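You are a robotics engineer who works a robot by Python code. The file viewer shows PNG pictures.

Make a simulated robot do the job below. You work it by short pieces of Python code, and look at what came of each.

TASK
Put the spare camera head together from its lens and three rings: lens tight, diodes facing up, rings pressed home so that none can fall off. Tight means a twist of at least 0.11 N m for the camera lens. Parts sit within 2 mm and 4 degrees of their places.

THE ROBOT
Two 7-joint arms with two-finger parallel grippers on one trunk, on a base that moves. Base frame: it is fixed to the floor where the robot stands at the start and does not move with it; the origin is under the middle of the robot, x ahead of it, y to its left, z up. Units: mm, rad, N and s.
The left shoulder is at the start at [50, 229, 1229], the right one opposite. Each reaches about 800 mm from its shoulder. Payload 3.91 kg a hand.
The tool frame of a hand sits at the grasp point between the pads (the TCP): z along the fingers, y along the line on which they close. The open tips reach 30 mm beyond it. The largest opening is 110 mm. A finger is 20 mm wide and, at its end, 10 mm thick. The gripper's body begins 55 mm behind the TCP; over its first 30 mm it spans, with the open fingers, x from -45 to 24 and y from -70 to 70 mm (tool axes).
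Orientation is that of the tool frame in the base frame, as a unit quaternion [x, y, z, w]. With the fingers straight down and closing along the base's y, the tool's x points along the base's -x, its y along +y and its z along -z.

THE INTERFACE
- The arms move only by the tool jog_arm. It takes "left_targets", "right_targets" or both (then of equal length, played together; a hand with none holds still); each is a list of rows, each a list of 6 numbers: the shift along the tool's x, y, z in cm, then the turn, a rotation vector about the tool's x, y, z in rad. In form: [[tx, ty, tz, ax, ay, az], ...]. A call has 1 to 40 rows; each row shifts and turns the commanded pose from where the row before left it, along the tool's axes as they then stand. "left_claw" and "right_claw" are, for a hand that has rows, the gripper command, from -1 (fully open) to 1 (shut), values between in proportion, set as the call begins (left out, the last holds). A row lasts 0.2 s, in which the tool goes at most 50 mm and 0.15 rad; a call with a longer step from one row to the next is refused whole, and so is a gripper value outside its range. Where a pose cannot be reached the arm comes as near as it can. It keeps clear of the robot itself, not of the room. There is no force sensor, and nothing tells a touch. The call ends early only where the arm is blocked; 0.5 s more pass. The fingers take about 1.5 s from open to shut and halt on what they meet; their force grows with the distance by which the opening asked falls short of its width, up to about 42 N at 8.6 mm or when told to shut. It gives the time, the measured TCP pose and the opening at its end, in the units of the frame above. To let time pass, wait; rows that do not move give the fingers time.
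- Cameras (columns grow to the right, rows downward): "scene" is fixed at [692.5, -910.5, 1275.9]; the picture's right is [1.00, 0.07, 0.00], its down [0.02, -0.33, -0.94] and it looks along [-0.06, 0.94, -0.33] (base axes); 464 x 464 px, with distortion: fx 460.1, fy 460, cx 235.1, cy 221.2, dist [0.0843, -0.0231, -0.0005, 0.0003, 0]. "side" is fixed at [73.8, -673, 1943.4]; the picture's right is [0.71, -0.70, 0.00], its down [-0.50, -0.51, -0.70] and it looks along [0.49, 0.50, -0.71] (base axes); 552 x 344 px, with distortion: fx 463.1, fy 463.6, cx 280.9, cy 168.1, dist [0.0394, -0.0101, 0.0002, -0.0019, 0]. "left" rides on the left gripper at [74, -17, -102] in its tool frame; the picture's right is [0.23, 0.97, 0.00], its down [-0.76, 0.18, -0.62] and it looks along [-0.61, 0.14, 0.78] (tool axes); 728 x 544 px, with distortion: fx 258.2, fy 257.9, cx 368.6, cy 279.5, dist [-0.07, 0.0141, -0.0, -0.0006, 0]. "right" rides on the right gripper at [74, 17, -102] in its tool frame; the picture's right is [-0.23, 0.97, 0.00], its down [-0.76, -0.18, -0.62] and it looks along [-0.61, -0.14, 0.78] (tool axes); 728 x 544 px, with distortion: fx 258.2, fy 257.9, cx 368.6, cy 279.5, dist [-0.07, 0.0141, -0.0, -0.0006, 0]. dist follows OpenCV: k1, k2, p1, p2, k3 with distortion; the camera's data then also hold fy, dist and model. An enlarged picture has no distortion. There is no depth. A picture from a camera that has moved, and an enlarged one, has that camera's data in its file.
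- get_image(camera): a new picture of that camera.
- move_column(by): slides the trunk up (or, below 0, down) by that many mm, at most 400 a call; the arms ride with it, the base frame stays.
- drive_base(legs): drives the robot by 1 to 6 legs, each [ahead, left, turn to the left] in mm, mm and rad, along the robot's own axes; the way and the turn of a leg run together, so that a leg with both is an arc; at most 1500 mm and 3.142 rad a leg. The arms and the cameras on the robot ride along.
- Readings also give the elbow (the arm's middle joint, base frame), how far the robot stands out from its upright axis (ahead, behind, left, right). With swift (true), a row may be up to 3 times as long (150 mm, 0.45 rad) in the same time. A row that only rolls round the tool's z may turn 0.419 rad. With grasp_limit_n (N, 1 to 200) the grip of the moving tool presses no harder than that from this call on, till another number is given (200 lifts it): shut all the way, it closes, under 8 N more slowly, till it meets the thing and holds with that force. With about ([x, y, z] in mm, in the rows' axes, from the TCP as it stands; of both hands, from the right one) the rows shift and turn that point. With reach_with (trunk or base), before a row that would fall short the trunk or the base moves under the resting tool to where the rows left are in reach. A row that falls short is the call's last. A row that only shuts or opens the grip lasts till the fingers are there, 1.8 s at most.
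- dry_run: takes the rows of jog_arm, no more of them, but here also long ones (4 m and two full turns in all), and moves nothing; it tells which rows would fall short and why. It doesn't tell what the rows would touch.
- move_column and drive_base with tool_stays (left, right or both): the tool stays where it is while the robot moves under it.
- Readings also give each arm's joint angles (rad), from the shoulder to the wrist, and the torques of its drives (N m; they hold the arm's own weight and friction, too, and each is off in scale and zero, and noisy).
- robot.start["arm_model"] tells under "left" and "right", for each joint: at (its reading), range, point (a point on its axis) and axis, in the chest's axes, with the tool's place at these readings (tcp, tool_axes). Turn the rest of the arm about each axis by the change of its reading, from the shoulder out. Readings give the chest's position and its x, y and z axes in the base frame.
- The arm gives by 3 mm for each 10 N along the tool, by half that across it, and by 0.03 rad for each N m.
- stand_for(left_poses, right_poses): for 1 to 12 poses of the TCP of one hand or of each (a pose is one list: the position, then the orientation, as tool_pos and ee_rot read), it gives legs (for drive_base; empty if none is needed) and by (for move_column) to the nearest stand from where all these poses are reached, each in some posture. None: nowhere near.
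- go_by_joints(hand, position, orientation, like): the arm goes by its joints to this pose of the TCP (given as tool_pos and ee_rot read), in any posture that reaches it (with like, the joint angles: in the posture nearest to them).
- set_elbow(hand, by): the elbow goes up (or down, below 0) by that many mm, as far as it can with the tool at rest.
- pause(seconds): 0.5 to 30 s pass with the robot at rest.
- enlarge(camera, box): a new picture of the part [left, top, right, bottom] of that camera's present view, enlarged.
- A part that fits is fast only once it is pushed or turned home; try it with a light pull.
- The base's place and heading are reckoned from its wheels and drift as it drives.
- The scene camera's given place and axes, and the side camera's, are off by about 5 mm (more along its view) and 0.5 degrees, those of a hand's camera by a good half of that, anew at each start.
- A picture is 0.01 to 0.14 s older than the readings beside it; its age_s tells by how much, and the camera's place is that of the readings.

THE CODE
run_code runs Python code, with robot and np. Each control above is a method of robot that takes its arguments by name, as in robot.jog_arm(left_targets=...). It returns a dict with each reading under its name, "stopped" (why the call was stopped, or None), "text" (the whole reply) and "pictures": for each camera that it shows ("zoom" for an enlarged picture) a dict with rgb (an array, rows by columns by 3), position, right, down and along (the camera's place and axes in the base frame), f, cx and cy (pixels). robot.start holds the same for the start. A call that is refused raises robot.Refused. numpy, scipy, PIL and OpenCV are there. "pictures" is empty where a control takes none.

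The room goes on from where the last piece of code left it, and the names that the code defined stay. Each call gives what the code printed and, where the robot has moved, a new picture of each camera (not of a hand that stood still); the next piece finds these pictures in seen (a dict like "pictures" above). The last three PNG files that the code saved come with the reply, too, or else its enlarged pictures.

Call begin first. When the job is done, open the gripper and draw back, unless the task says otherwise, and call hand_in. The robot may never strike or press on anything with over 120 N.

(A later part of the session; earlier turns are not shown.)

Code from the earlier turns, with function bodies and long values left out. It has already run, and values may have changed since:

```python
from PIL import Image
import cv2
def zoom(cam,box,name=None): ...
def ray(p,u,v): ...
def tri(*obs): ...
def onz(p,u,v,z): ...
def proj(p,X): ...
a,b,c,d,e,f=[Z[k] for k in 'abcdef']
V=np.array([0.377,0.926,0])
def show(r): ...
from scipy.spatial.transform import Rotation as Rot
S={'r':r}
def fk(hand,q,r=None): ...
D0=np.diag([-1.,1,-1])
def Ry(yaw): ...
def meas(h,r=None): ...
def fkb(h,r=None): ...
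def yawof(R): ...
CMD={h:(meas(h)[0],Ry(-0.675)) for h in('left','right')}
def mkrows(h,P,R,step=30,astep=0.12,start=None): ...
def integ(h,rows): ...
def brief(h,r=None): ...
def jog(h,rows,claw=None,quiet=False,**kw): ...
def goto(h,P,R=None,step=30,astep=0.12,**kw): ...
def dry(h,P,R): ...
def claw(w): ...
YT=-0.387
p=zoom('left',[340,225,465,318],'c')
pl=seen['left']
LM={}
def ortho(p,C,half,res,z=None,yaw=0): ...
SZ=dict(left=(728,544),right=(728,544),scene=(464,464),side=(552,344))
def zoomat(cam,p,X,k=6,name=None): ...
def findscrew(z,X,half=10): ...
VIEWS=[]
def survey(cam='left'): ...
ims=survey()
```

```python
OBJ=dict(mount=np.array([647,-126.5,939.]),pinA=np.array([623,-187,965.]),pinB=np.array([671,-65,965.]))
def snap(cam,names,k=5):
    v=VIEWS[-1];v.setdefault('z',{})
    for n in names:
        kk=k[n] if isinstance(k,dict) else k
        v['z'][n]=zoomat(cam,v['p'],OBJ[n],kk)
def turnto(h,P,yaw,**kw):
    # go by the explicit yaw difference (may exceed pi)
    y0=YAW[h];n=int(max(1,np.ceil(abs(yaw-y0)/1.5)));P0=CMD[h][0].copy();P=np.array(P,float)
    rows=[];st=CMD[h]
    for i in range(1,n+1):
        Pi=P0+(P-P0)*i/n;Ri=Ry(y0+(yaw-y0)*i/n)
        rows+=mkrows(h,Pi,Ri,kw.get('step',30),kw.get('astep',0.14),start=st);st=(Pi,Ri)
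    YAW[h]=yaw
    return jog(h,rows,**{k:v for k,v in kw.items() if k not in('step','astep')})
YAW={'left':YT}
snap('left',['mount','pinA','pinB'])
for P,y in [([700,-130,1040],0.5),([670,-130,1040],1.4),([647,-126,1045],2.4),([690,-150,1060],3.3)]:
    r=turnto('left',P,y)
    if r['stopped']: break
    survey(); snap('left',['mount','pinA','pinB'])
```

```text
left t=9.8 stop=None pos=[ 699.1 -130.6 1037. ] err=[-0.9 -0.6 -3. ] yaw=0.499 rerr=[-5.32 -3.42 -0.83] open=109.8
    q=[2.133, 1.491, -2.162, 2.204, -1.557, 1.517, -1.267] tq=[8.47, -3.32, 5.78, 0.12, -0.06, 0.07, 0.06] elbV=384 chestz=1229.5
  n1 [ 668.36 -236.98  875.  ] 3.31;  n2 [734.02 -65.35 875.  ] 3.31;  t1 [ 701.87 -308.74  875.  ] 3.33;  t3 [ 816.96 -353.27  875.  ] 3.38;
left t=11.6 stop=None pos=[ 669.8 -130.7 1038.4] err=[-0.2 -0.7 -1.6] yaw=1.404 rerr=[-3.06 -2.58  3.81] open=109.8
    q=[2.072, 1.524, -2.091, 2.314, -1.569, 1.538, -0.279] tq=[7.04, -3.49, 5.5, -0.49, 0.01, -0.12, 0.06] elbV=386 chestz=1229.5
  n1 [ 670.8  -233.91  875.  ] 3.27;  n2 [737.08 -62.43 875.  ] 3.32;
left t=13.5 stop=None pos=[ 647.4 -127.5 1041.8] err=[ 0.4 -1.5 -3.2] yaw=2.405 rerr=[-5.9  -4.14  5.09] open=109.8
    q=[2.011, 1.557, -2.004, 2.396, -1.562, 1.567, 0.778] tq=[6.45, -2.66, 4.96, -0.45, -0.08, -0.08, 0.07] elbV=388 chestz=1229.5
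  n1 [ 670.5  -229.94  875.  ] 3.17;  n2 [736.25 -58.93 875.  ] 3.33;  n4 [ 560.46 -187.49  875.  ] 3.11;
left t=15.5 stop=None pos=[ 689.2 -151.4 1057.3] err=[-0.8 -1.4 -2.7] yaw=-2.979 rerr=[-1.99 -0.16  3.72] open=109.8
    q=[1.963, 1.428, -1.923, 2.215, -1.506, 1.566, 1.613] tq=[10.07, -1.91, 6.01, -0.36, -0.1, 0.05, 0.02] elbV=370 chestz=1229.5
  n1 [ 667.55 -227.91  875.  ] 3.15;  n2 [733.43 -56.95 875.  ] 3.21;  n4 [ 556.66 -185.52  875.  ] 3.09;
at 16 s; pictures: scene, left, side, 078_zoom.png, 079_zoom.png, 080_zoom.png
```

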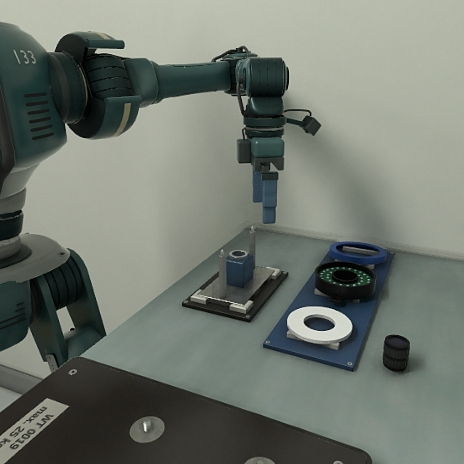

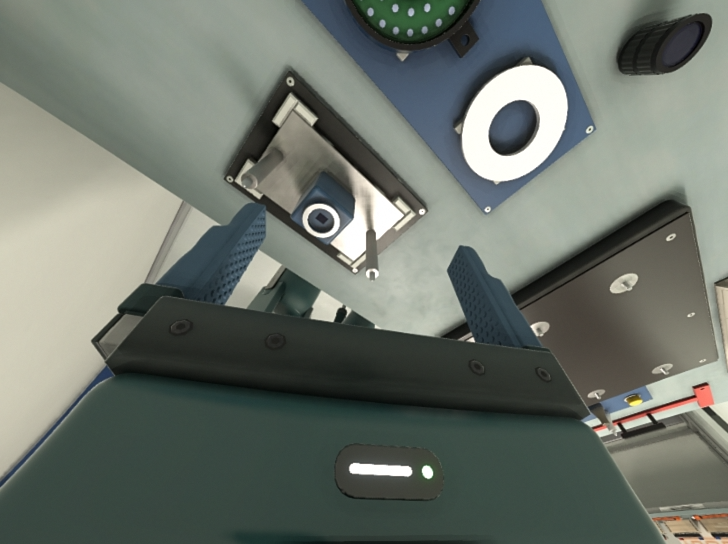

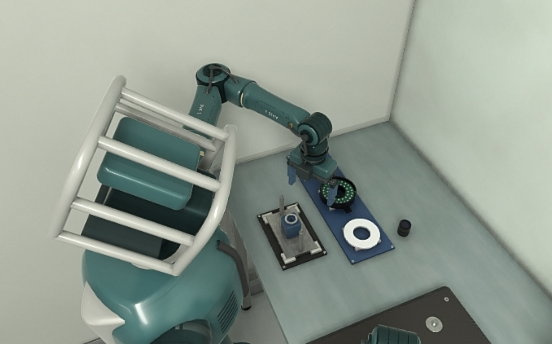

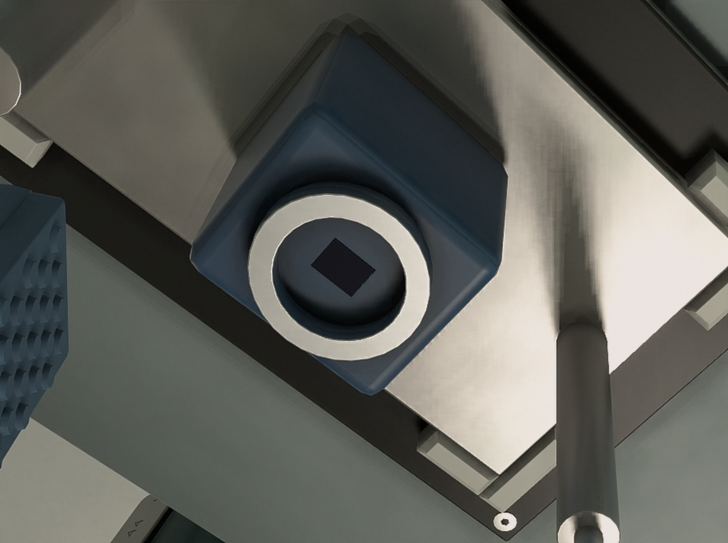

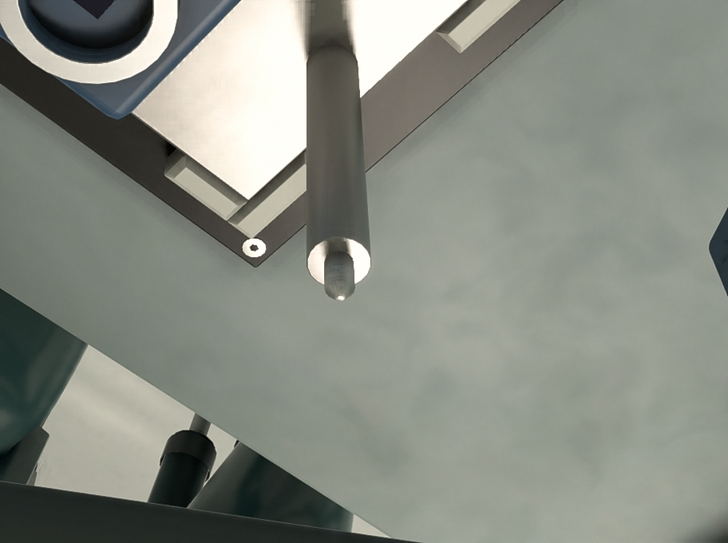

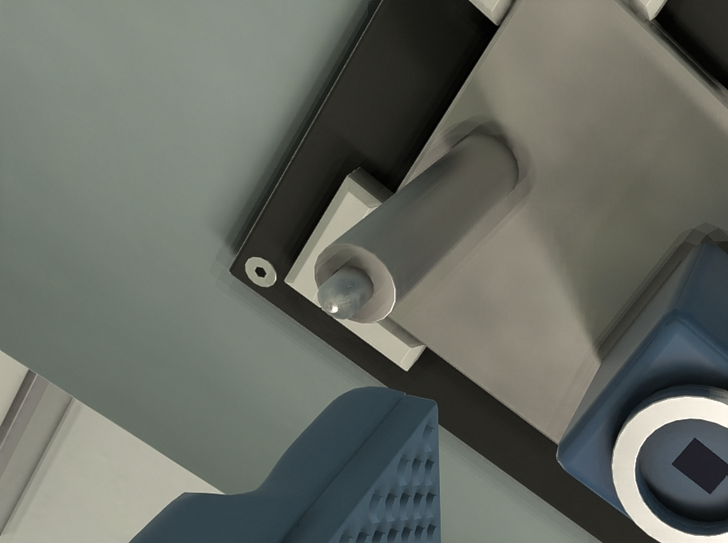

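```python
from scipy.optimize import least_squares
NOM={}
def camR(p): 
    A=np.array([p['right'],p['down'],p['along']]).T; u,_,vt=np.linalg.svd(A); return u@vt
HE={'left':np.zeros(6),'right':np.zeros(6),'scene':np.zeros(6),'side':np.zeros(6)}
def corr(p,cam,he=None,dv=None):
    he=HE[cam] if he is None else he
    R=camR(p);P=np.array(p['position'],float)
    P2=P+R@he[:3];R2=R@Rot.from_rotvec(he[3:]).as_matrix()
    if dv is not None:
        P2=P2+dv[:3];R2=Rot.from_rotvec(dv[3:]).as_matrix()@R2
    q=dict(p);q.update(position=P2,right=R2[:,0],down=R2[:,1],along=R2[:,2]);return q
def BA(verbose=True):
    names=sorted({n for v in VIEWS for n in v['obs']});cams=sorted({v['cam'] for v in VIEWS})
    x0=np.concatenate([LM[n] for n in names]+[HE[c] for c in cams]+[np.zeros(6*len(VIEWS))])
    nl=3*len(names);nc=6*len(cams)
    def res(x):
        L={n:x[3*i:3*i+3] for i,n in enumerate(names)};H={c:x[nl+6*i:nl+6*i+6] for i,c in enumerate(cams)};out=[]
        for j,v in enumerate(VIEWS):
            dv=x[nl+nc+6*j:nl+nc+6*j+6];q=corr(v['p'],v['cam'],H[v['cam']],dv)
            hand=v['cam'] in('left','right')
            for n,o in v['obs'].items():
                d=L[n]-q['position'];c=np.array([d@q['right'],d@q['down'],d@q['along']])
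                out+=list((c[:2]/c[2]-o)/(0.0006 if hand else 0.0003))
            out+=list(dv[:3]/(0.7 if hand else 0.01))+list(dv[3:]/(0.002 if hand else 1e-5))
        for c in cams:
            hand=c in('left','right')
            out+=list(H[c][:3]/(3 if hand else 15))+list(H[c][3:]/(0.005 if hand else 0.03))
        for n in names: out.append((L[n][2]-875)/20)
        return np.array(out)
    s_=least_squares(res,x0,x_scale='jac');x=s_.x
    for i,n in enumerate(names): LM[n]=x[3*i:3*i+3]
    for i,c in enumerate(cams): HE[c]=x[nl+6*i:nl+6*i+6]
    for j,v in enumerate(VIEWS): v['dv']=x[nl+nc+6*j:nl+nc+6*j+6]
    if verbose:
        print('cost',2*s_.cost,'n',len(s_.fun)-len(x))
        for n in names: print(n,LM[n])
        for c in cams: print(c,HE[c][:3],HE[c][3:]*1000)
        for v in VIEWS: print(v['cam'],len(v['obs']),v['dv'][:3],v['dv'][3:]*1000)
BA()
def survey(cam='left',half=9):
    r=robot.get_image(camera=cam);p=r['pictures'][cam];obs={};ims=[];pc=corr(p,cam)
    for n,X in LM.items():
        c=(X-pc['position'])@pc['along']
        if c<30: continue
        u,v=proj(pc,X)[0];W,H=SZ[cam]
        if not(12<u<W-12 and 12<v<(H-12 if cam in('scene','side') else 320)): continue
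        z=corr(zoomat(cam,pc,X),cam); o,im=findscrew(z,X,half)
        if o is not None: obs[n]=o[0]; print(' ',n,(o[1]-X)[:2],round(o[2],2),end=';'); ims.append(im)
    print()
    VIEWS.append(dict(cam=cam,p={k:v for k,v in p.items() if k!='rgb'},obs=obs,r={k:v for k,v in S['r'].items() if k!='pictures'},cmd=CMD.get(cam),dv=np.zeros(6)))
    return ims
old=VIEWS.pop(); survey(); VIEWS[-1]['z']=old['z']
```

```text
cost 6.106459774349199 n 20
n1 [ 667.45 -232.27  875.51]
n2 [733.11 -61.39 875.45]
n3 [622.62 -18.61 875.  ]
n4 [ 558.06 -189.64  877.02]
t1 [ 700.94 -304.15  874.07]
t2 [854.01  96.64 875.  ]
t3 [ 814.83 -347.69  875.  ]
left [2.   1.37 1.17] [0.13 4.4  2.75]
left 5 [-0.34 -0.23  0.17] [-0.49  0.64 -0.49]
left 4 [ 0.15  0.47 -0.46] [ 1.02 -0.12 -1.18]
left 2 [ 0.04  0.05 -0.21] [-0.12  0.    0.98]
left 3 [ 0.15 -0.07  0.41] [-0.21  0.01 -0.2 ]
left 3 [-0.01 -0.22  0.1 ] [-0.49 -0.21  0.98]
  n1 [-0.07  0.6 ] 3.21;  n2 [0.04 0.57] 3.32;  n3 [-0.53  0.67] 3.29;  t1 [-0.83  0.83] 3.25;  n4 [-0.18  0.74] 3.14;  t3 [-1.19  1.3 ] 3.3;
at 16 s; pictures: 086_zoom.png, 087_zoom.png, 088_zoom.png
```

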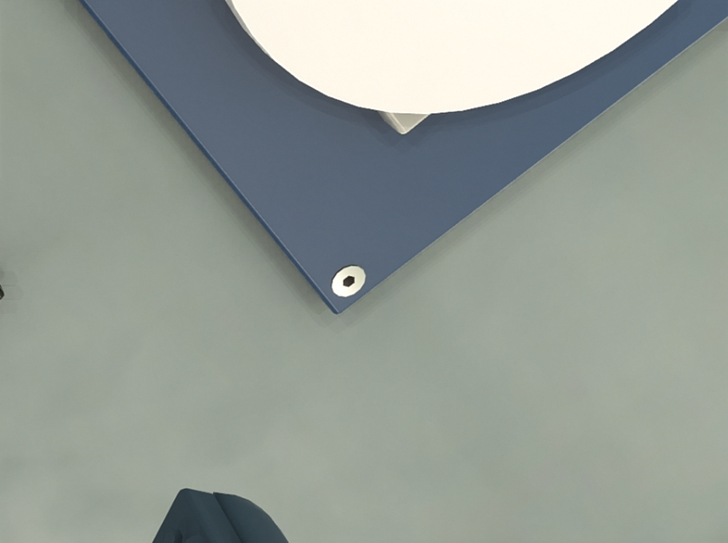

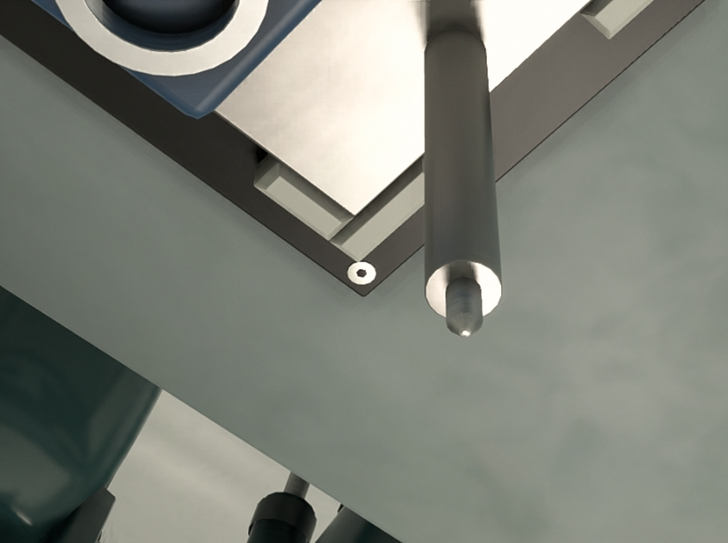

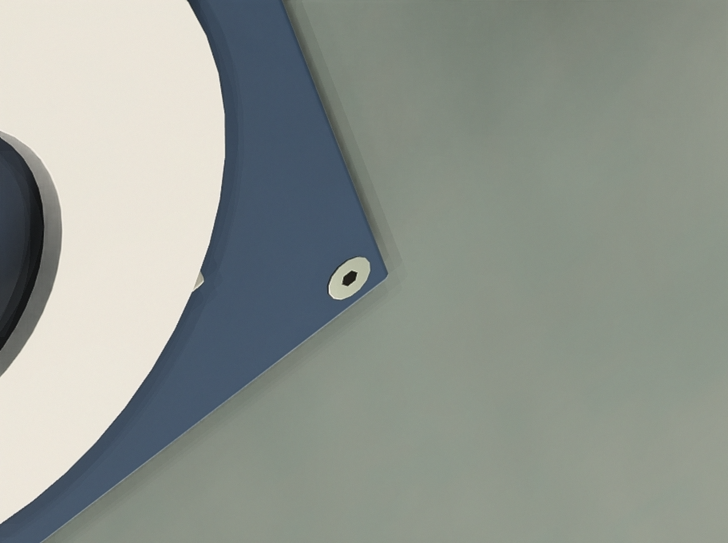

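```python
OBJ.update(led=np.array([846,-127,900.]),blue=np.array([897,25,890.]),white=np.array([784,-269,888.]),lens=np.array([878,-342,895.]))
KK=dict(mount=5,pinA=5,pinB=5,led=2,blue=2,white=2,lens=4)
for P,y,nm in [([790,-130,1040],2.9,['led','white','mount']),([840,10,1020],2.0,['blue','led']),([880,0,1020],0.6,['blue','led']),([880,-130,1010],0.2,['led','white','blue']),([850,-260,1010],-0.3,['white','lens','led']),([850,-330,990],1.2,['lens','white'])]:
    r=turnto('left',P,y)
    if r['stopped']: break
    survey(); snap('left',nm,KK)
BA()
```

```text
left t=16.9 stop=None pos=[ 790.6 -132.  1037. ] err=[ 0.6 -2.  -3. ] yaw=2.901 rerr=[-1.74  2.23  1.07] open=109.8
    q=[1.878, 1.372, -1.939, 1.841, -1.529, 1.491, 0.89] tq=[12.04, -1.73, 6.48, 0.04, -0.16, -0.07, 0.05] elbV=366 chestz=1233.1
  n1 [2.25 0.9 ] 3.25;  n2 [2.12 0.54] 3.3;  n3 [1.61 0.63] 3.15;  t1 [0.95 1.2 ] 3.21;  t2 [2.45 1.53] 3.34;  t3 [0.72 1.82] 3.27;
left t=18.7 stop=None pos=[ 838.7    9.3 1016. ] err=[-1.3 -0.7 -4. ] yaw=1.998 rerr=[-2.29  3.84 -1.68] open=109.8
    q=[1.826, 1.62, -1.887, 1.628, -1.585, 1.511, -0.459] tq=[7.68, -2.27, 6.56, 0.5, -0.12, 0.12, 0.05] elbV=395 chestz=1229.1
  n2 [4.45 1.57] 3.21;  t2 [4.85 2.04] 3.33;  t4 [-3.19  3.29] 3.34;
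left t=21.5 stop=None pos=[ 879.3   -0.4 1015.9] err=[-0.7 -0.4 -4.1] yaw=0.605 rerr=[-6.32  0.14  4.93] open=109.8
    q=[1.721, 1.491, -1.808, 1.435, -1.541, 1.482, -1.922] tq=[9.58, -0.96, 6.54, -0.24, 0.0, 0.0, -0.04] elbV=381 chestz=1229.1
  t2 [6.09 2.93] 3.26;  t4 [-1.6  4.3] 3.37;
left t=23.0 stop=None pos=[ 879.3 -131.3 1006.3] err=[-0.7 -1.3 -3.7] yaw=0.196 rerr=[ 1.39  6.17 -3.65] open=109.8
    q=[1.665, 1.199, -1.833, 1.408, -1.506, 1.407, -2.068] tq=[15.41, -0.28, 6.72, -0.29, 0.04, 0.13, 0.09] elbV=330 chestz=1238.3
  n2 [4.29 1.07] 3.3;  t2 [4.87 1.05] 3.29;
left t=24.5 stop=None pos=[ 848.6 -261.  1006.3] err=[-1.4 -1.  -3.7] yaw=-0.301 rerr=[-3.95  0.6  -1.04] open=109.8
    q=[1.632, 0.909, -1.784, 1.368, -1.497, 1.414, -2.32] tq=[18.31, -0.11, 6.44, -0.38, -0.02, -0.11, 0.05] elbV=260 chestz=1233.1
  t3 [ 1.27 -3.13] 3.31;  t4 [-5.35 -2.46] 3.24;
left t=27.2 stop=None pos=[ 848.2 -330.5  988.1] err=[-1.8 -0.5 -1.9] yaw=1.203 rerr=[0.52 2.78 2.62] open=109.8
    q=[1.566, 0.681, -1.773, 1.145, -1.487, 1.382, -0.805] tq=[20.1, -0.23, 5.9, -0.88, 0.05, 0.12, 0.0] elbV=198 chestz=1238.3
  n1 [ 3.35 -5.39] 3.31;  t1 [ 1.74 -3.44] 3.26;  t3 [ 1.54 -3.9 ] 3.27;
cost 22.248641968750153 n 60
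n1 [ 666.78 -233.97  871.02]
n2 [734.64 -59.74 870.73]
n3 [621.85 -15.82 870.73]
n4 [ 554.59 -190.05  871.61]
t1 [ 700.21 -306.54  871.03]
t2 [859.3  101.8  870.26]
t3 [ 815.74 -351.56  871.09]
t4 [974.31  55.78 872.46]
left [ 1.71  0.61 -0.57] [-1.24  3.83  7.04]
left 5 [-0.39 -0.37  0.74] [-0.62  0.28 -0.61]
left 4 [ 0.37  0.43 -0.61] [ 1.5  -0.18 -1.7 ]
left 2 [-0.1   0.15 -0.19] [0.17 0.3  0.34]
left 3 [-0.14  0.21  0.59] [ 0.51  0.52 -0.89]
left 6 [ 0.27 -0.18  0.36] [-0.97 -0.61  0.06]
left 6 [ 0.53 -0.4   0.48] [-1.11 -0.85 -0.04]
left 3 [-0.18  0.68 -0.37] [ 1.17 -0.02  0.11]
left 2 [-0.6  -0.28 -0.08] [-0.66  1.28  0.42]
left 2 [-0.08 -0.99 -0.34] [-1.89 -0.3   1.25]
left 2 [ 0.39  0.56 -0.24] [ 1.09 -0.6   0.4 ]
left 3 [-0.07  0.19 -0.31] [-0.22 -0.53  0.17]
at 27 s; pictures: scene, left, side, 135_zoom.png, 136_zoom.png, 137_zoom.png
```

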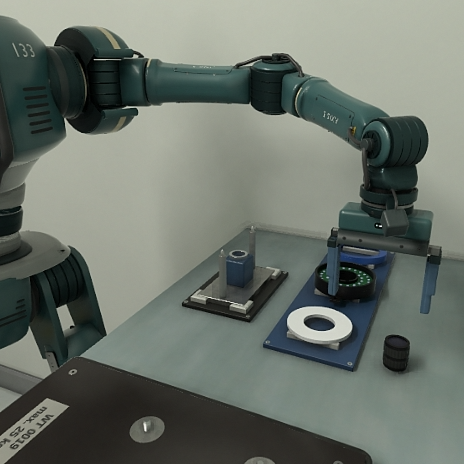

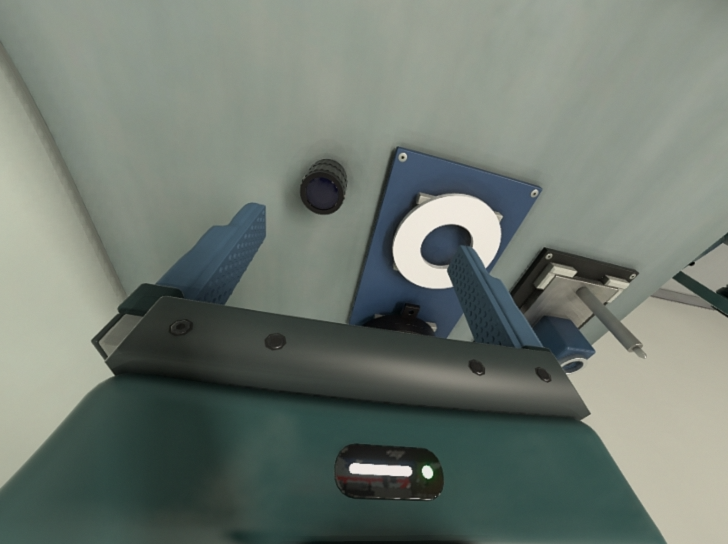

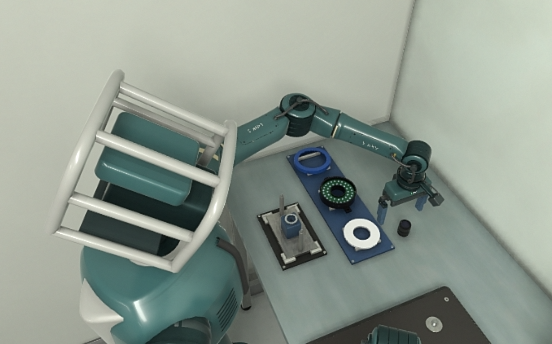

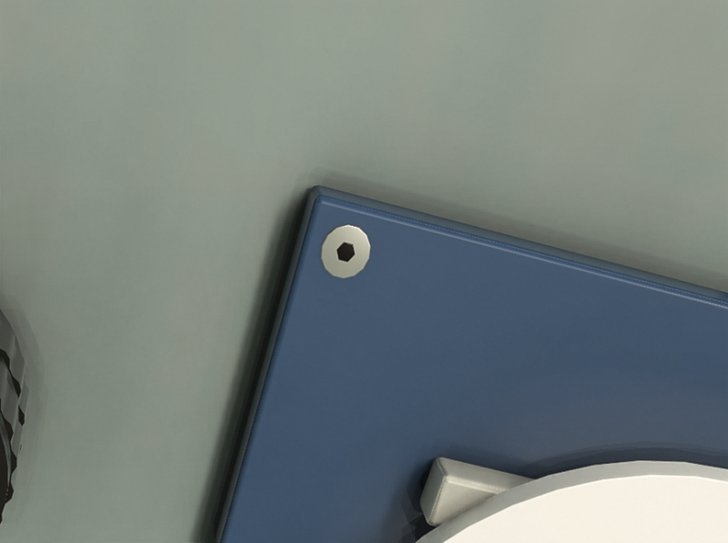

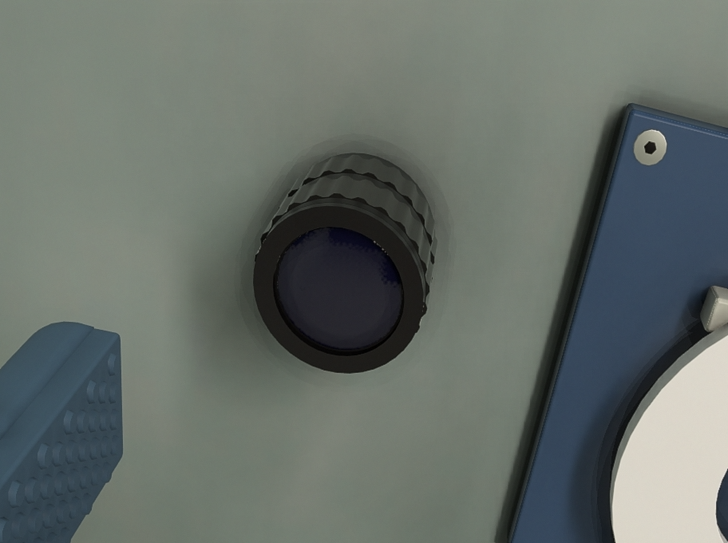

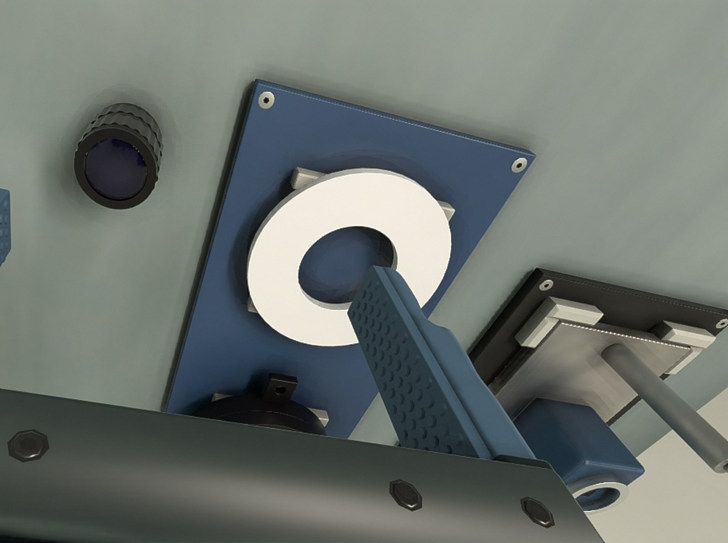

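```python
survey('scene',16);survey('side',16)
BA()
def vz(v,n): return corr(v['z'][n],v['cam'],None,v['dv'])
for n,half,z in [('led',80,900),('blue',80,889),('white',80,884)]:
    ims=[ortho(vz(v,n),[OBJ[n][0],OBJ[n][1],z],half,0.35)[0] for v in VIEWS if n in v.get('z',{})][:3]
    Image.fromarray(np.hstack(ims)).save(n+'.png')
```

```text
n1 [1.7  0.98] 3.46;  n2 [1.54 0.58] 3.2;  t1 [1.28 1.97] 3.41;  n4 [ 2.33 -1.42] 3.31;  t3 [0.71 3.04] 3.43;
  n1 [ 3.87 -0.73] 3.37;  n3 [5.45 0.72] 3.24;  t1 [ 3.35 -1.06] 3.5;  t2 [7.74 0.57] 3.51;  n4 [ 2.79 -0.37] 3.46;  t3 [ 3.6 -2. ] 3.47;  t4 [ 7.02 -0.7 ] 3.67;
cost 24.1424447342818 n 84
n1 [ 666.78 -233.97  870.99]
n2 [734.67 -59.75 870.83]
n3 [621.94 -15.84 870.83]
n4 [ 554.07 -190.14  870.82]
t1 [ 700.2  -306.52  871.03]
t2 [859.3  101.62 870.52]
t3 [ 815.71 -351.55  871.13]
t4 [974.46  55.95 872.  ]
left [ 1.7   0.62 -0.54] [-1.18  3.8   7.16]
scene [ 1.37  0.17 -6.36] [ 1.22 -3.23  4.34]
side [-1.07 -1.12  3.15] [-3.2  -2.32 -5.17]
left 5 [-0.41 -0.39  0.75] [-0.5   0.08 -0.81]
left 4 [ 0.36  0.42 -0.58] [ 1.6  -0.26 -1.77]
left 2 [-0.09  0.14 -0.12] [0.21 0.25 0.3 ]
left 3 [-0.06  0.21  0.68] [ 0.52  0.69 -0.85]
left 6 [ 0.26 -0.17  0.37] [-0.98 -0.72  0.01]
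left 6 [ 0.49 -0.41  0.52] [-1.04 -0.99  0.04]
left 3 [-0.2   0.66 -0.35] [ 1.15 -0.02  0.2 ]
left 2 [-0.57 -0.22 -0.23] [-0.65  1.43  0.32]
left 2 [-0.08 -1.03 -0.28] [-1.79 -0.35  1.31]
left 2 [ 0.41  0.56 -0.39] [ 0.79 -0.43  0.52]
left 3 [-0.12  0.23 -0.34] [-0.34 -0.57  0.22]
scene 5 [ 0. -0.  0.] [0. 0. 0.]
side 7 [ 0.  0. -0.] [-0.  0.  0.]
at 27 s; pictures: led.png, blue.png, white.png
```

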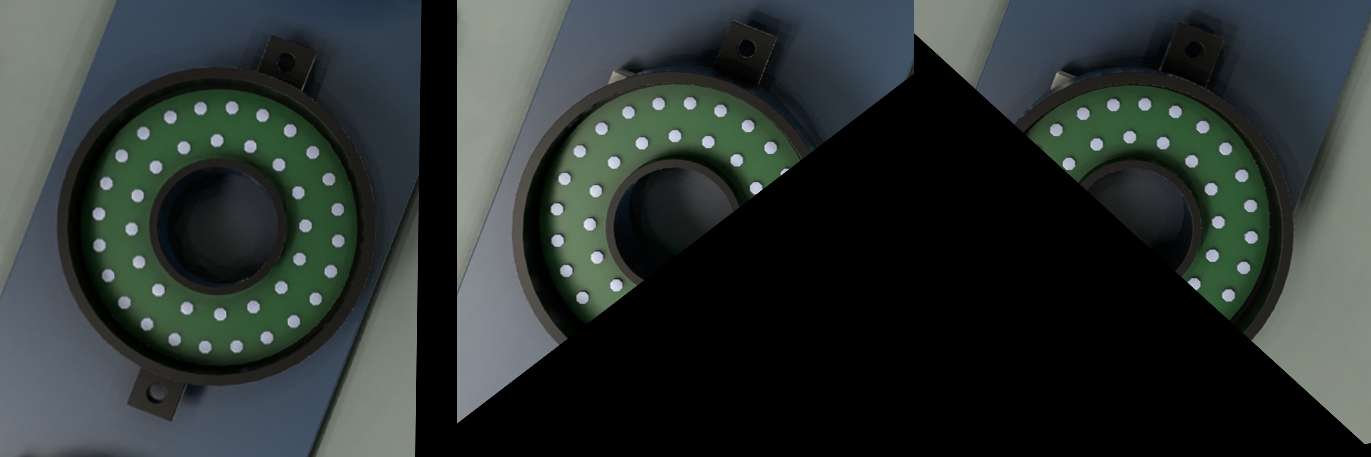

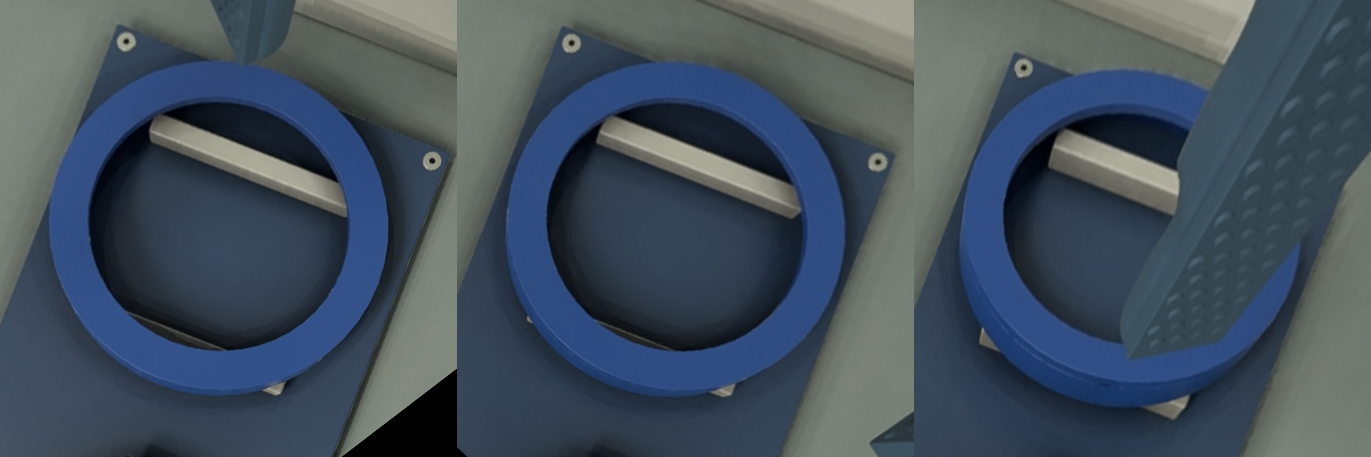

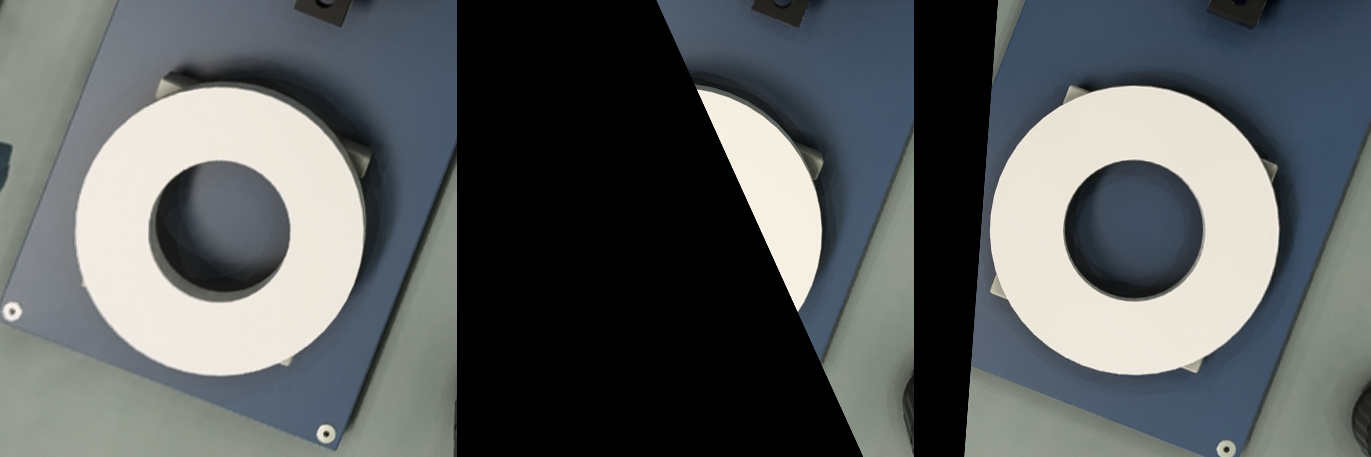

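```python
from scipy.ndimage import map_coordinates, gaussian_filter1d
def circ(c,n=180,a0=0,a1=2*np.pi):
    a=np.linspace(a0,a1,n,endpoint=False)
    return np.stack([c[0]+c[3]*np.cos(a),c[1]+c[3]*np.sin(a),np.full(n,c[2])],1)
def overlay(p,cs,k=2,crop=None):
    im=cv2.resize(p['rgb'],None,fx=k,fy=k,interpolation=cv2.INTER_CUBIC)
    im=(255*(im/255.)**0.7).astype(np.uint8)
    cols=[(255,0,0),(0,255,0),(255,255,0),(255,0,255),(0,255,255),(255,128,0)]
    for i,c in enumerate(cs):
        pts=circ(c,90) if len(c)==4 and np.ndim(c)==1 else np.atleast_2d(c)
        for u,v in (proj(p,pts)+0.5)*k-0.5:
            cv2.circle(im,(int(round(u*16)),int(round(v*16))),14,cols[i%6],-1,cv2.LINE_AA,4)
    return im
def edges(p,c,w,n=120,minG=3):
    # strongest edge within +-w mm of the circle, in the circle's plane
    a=np.linspace(0,2*np.pi,n,endpoint=False);ds=np.linspace(-w,w,41)
    X=np.stack([c[0]+(c[3]+ds[None])*np.cos(a)[:,None],c[1]+(c[3]+ds[None])*np.sin(a)[:,None],np.full((n,41),c[2])],2)
    uv=proj(p,X.reshape(-1,3)).reshape(n,41,2);H,W=p['rgb'].shape[:2]
    ok=(uv[...,0].min(1)>1)&(uv[...,0].max(1)<W-2)&(uv[...,1].min(1)>1)&(uv[...,1].max(1)<H-2)
    im=255*(p['rgb']/255.)**0.7
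    pr=np.stack([map_coordinates(im[...,k],[uv[...,1],uv[...,0]],order=1) for k in range(3)],2)
    g=np.linalg.norm(gaussian_filter1d(pr,1.5,axis=1,order=1),axis=2);out=[]
    for i in np.where(ok)[0]:
        j=g[i].argmax()
        if 1<j<39 and g[i,j]>minG*w/2/2:
            dj=0.5*(g[i,j-1]-g[i,j+1])/(g[i,j-1]-2*g[i,j]+g[i,j+1]-1e-9)
            out.append(uv[i,j]+dj*(uv[i,j+1]-uv[i,j-1])/2)
    return np.array(out).reshape(-1,2)
def rays(p,uv):
    d=p['along']+((uv[:,0]-p['cx'])/p['f'])[:,None]*p['right']+((uv[:,1]-p['cy'])/p['f'])[:,None]*p['down'];return d
def fitc(ps,c,ws=(3,1.5,1),fix=(),verbose=True,name=''):
    c=np.array(c,float);free=[i for i in range(4) if i not in fix]
    for w in ws:
        E=[(p,rays(p,edges(p,c,w))) for p in ps]
        def res(x):
            cc=c.copy();cc[free]=x;o=[]
            for p,d in E:
                X=p['position']+d*((cc[2]-p['position'][2])/d[:,2])[:,None]
                o.append(np.hypot(X[:,0]-cc[0],X[:,1]-cc[1])-cc[3])
            return np.concatenate(o)
        s_=least_squares(res,c[free],loss='cauchy',f_scale=0.2);c[free]=s_.x
    if verbose: print(name,c,'n',len(s_.fun),'med',np.median(abs(s_.fun)).round(2))
    return c
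vs,vd=VIEWS[-2],VIEWS[-1]
for n in ['led','blue','white','lens','mount','pinA','pinB']:
    vs.setdefault('z',{})[n]=zoomat('scene',corr(vs['p'],'scene'),OBJ[n],5.5)
    vd.setdefault('z',{})[n]=zoomat('side',corr(vd['p'],'side'),OBJ[n],5.5)
def allz(n,cams=('left','scene','side')): return [vz(v,n) for v in VIEWS if n in v.get('z',{}) and v['cam'] in cams]
C={}
C['white_o']=fitc(allz('white',('left',)),[781,-269.5,884,50.5],name='white o')
C['white_i']=fitc(allz('white',('left',)),[781,-269.5,884,24.7],name='white i')
C['blue_i']=fitc(allz('blue',('left',)),[893.5,26,890,45],name='blue i')
C['blue_o']=fitc(allz('blue',('left',)),[893.5,26,890,59],name='blue o')
C['led_o']=fitc(allz('led',('left',)),[842,-126,901,55.5],name='led o')
C['tube_o']=fitc(allz('led',('left',)),[842,-126,900,24],name='tube o')
C['mount_o']=fitc(allz('mount',('left',)),[644.5,-125,936,18],name='mount o')
C['mount_i']=fitc(allz('mount',('left',)),[644.5,-125,936,12.8],name='mount i')
Image.fromarray(overlay(vz(vs,'led'),[C['led_o'],C['tube_o']])).save('a.png')
Image.fromarray(overlay(vz(vs,'blue'),[C['blue_o'],C['blue_i']])).save('b.png')
Image.fromarray(overlay(vz(vs,'white'),[C['white_o'],C['white_i']])).save('c.png')
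```

```text
white o [ 781.23 -269.49  885.24   50.3 ] n 390 med 0.09
white i [ 781.25 -269.53  885.19   24.63] n 348 med 0.14
blue i [893.59  25.84 888.16  44.9 ] n 303 med 0.46
blue o [893.81  26.45 885.03  60.03] n 295 med 0.4
led o [ 842.14 -126.55  904.43   54.8 ] n 481 med 0.13
tube o [ 842.15 -126.59  900.28   23.96] n 493 med 0.15
mount o [ 644.38 -124.9   938.4    17.39] n 693 med 0.05
mount i [ 644.37 -124.91  938.4    12.69] n 720 med 0.06
at 27 s; pictures: a.png, b.png, c.png
```

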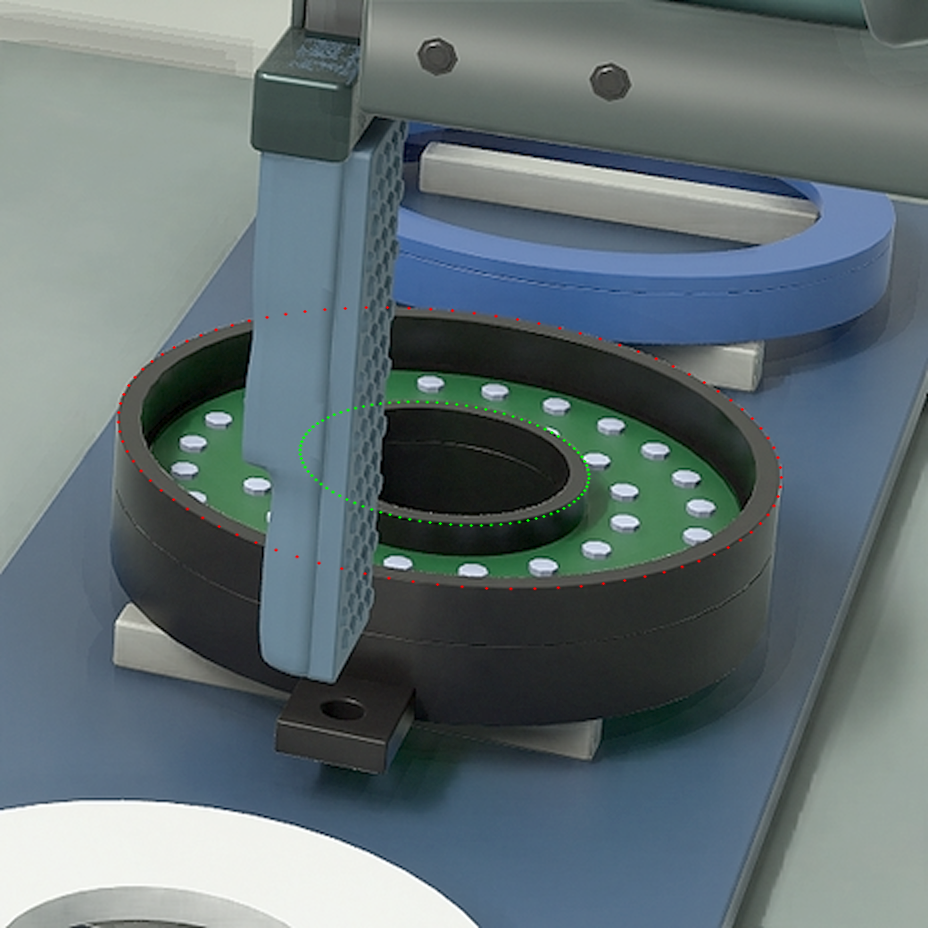

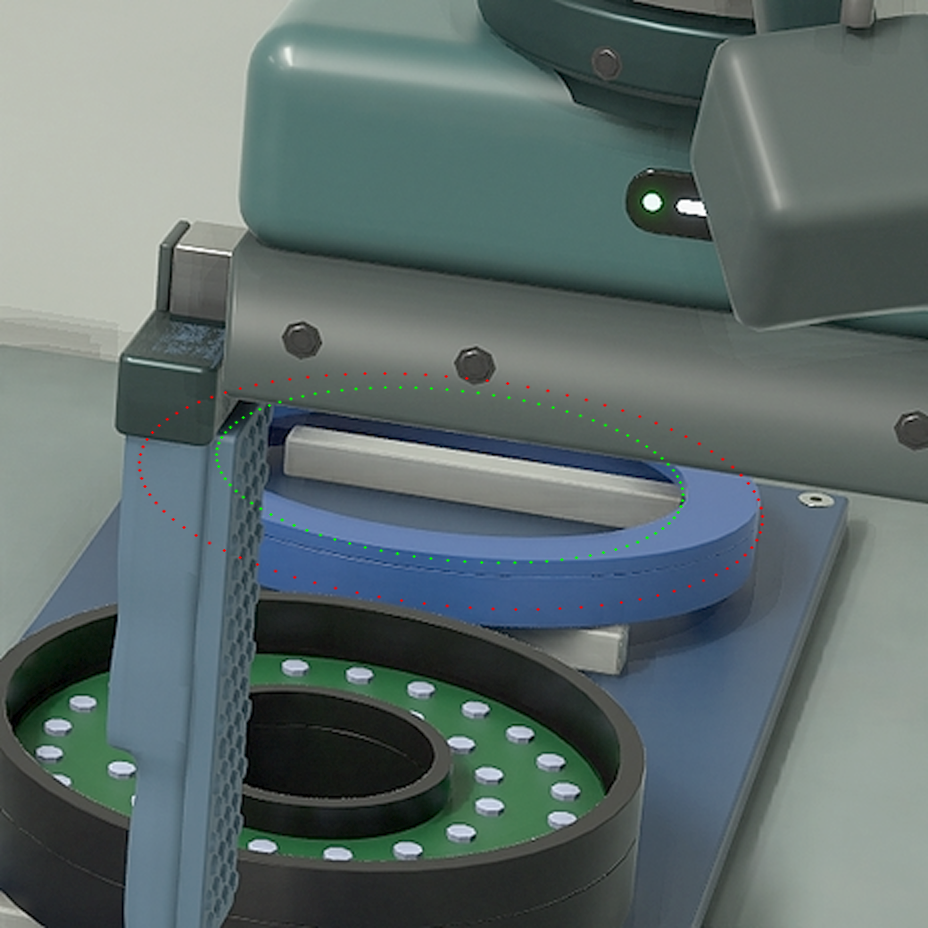

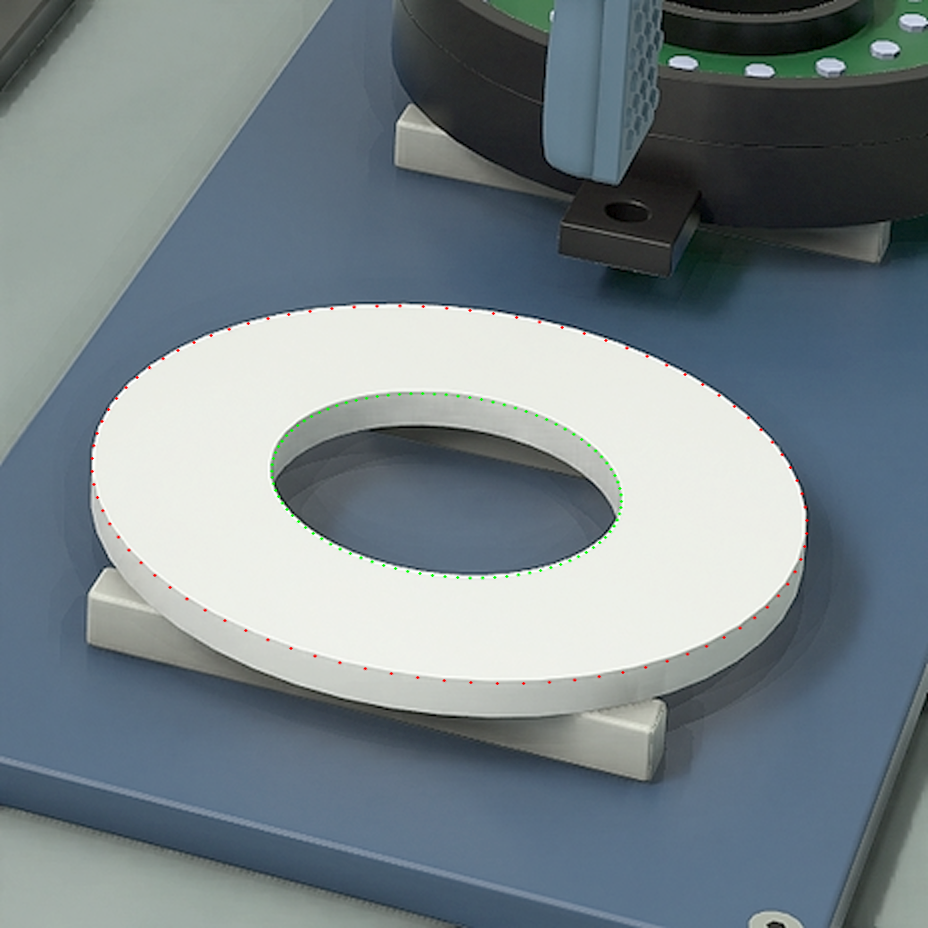

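```python
b0=corr(b,'scene')
C['blue_i']=fitc(allz('blue',('left',))[:2]+[b0],[893.5,26,893,44.3],ws=(1.5,1),name='blue i')
C['blue_o']=fitc(allz('blue',('left',))[:2]+[b0],[893.5,26,893,58],ws=(1.5,1),name='blue o')
C['wall_i']=fitc(allz('led',('left',)),[842.14,-126.55,904.4,51.3],ws=(1,0.7),name='wall i')
C['tube_i']=fitc(allz('led',('left',)),[842.14,-126.55,900.3,21],ws=(1,0.7),name='tube i')
C['lens_o']=fitc(allz('lens'),[877.5,-343,908,17],ws=(2,1),name='lens o')
C['lens_i']=fitc(allz('lens'),[877.5,-343,908,13],ws=(2,1),name='lens i')
def bright(im,g=0.5): return (255*(im/255.)**g).astype(np.uint8)
Image.fromarray(bright(cv2.resize(b0['rgb'],None,fx=2.5,fy=2.5,interpolation=cv2.INTER_CUBIC))).save('a.png')
Image.fromarray(overlay(vz(vs,'lens'),[C['lens_o'],C['lens_i']])).save('b.png')
Image.fromarray(bright(cv2.resize(allz('led')[0]['rgb'],None,fx=1.6,fy=1.6,interpolation=cv2.INTER_CUBIC))).save('c.png')
```

```text
blue i [893.21  24.98 893.34  43.97] n 303 med 0.43
blue o [893.05  23.98 894.54  57.62] n 254 med 0.4
wall i [ 842.11 -126.61  904.58   50.9 ] n 486 med 0.15
tube i [ 842.13 -126.54  900.49   20.98] n 495 med 0.12
lens o [ 879.54 -342.5   905.3    16.15] n 464 med 0.09
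lens i [ 878.19 -342.47  907.44   12.7 ] n 401 med 0.44
at 27 s; pictures: a.png, b.png, c.png
```

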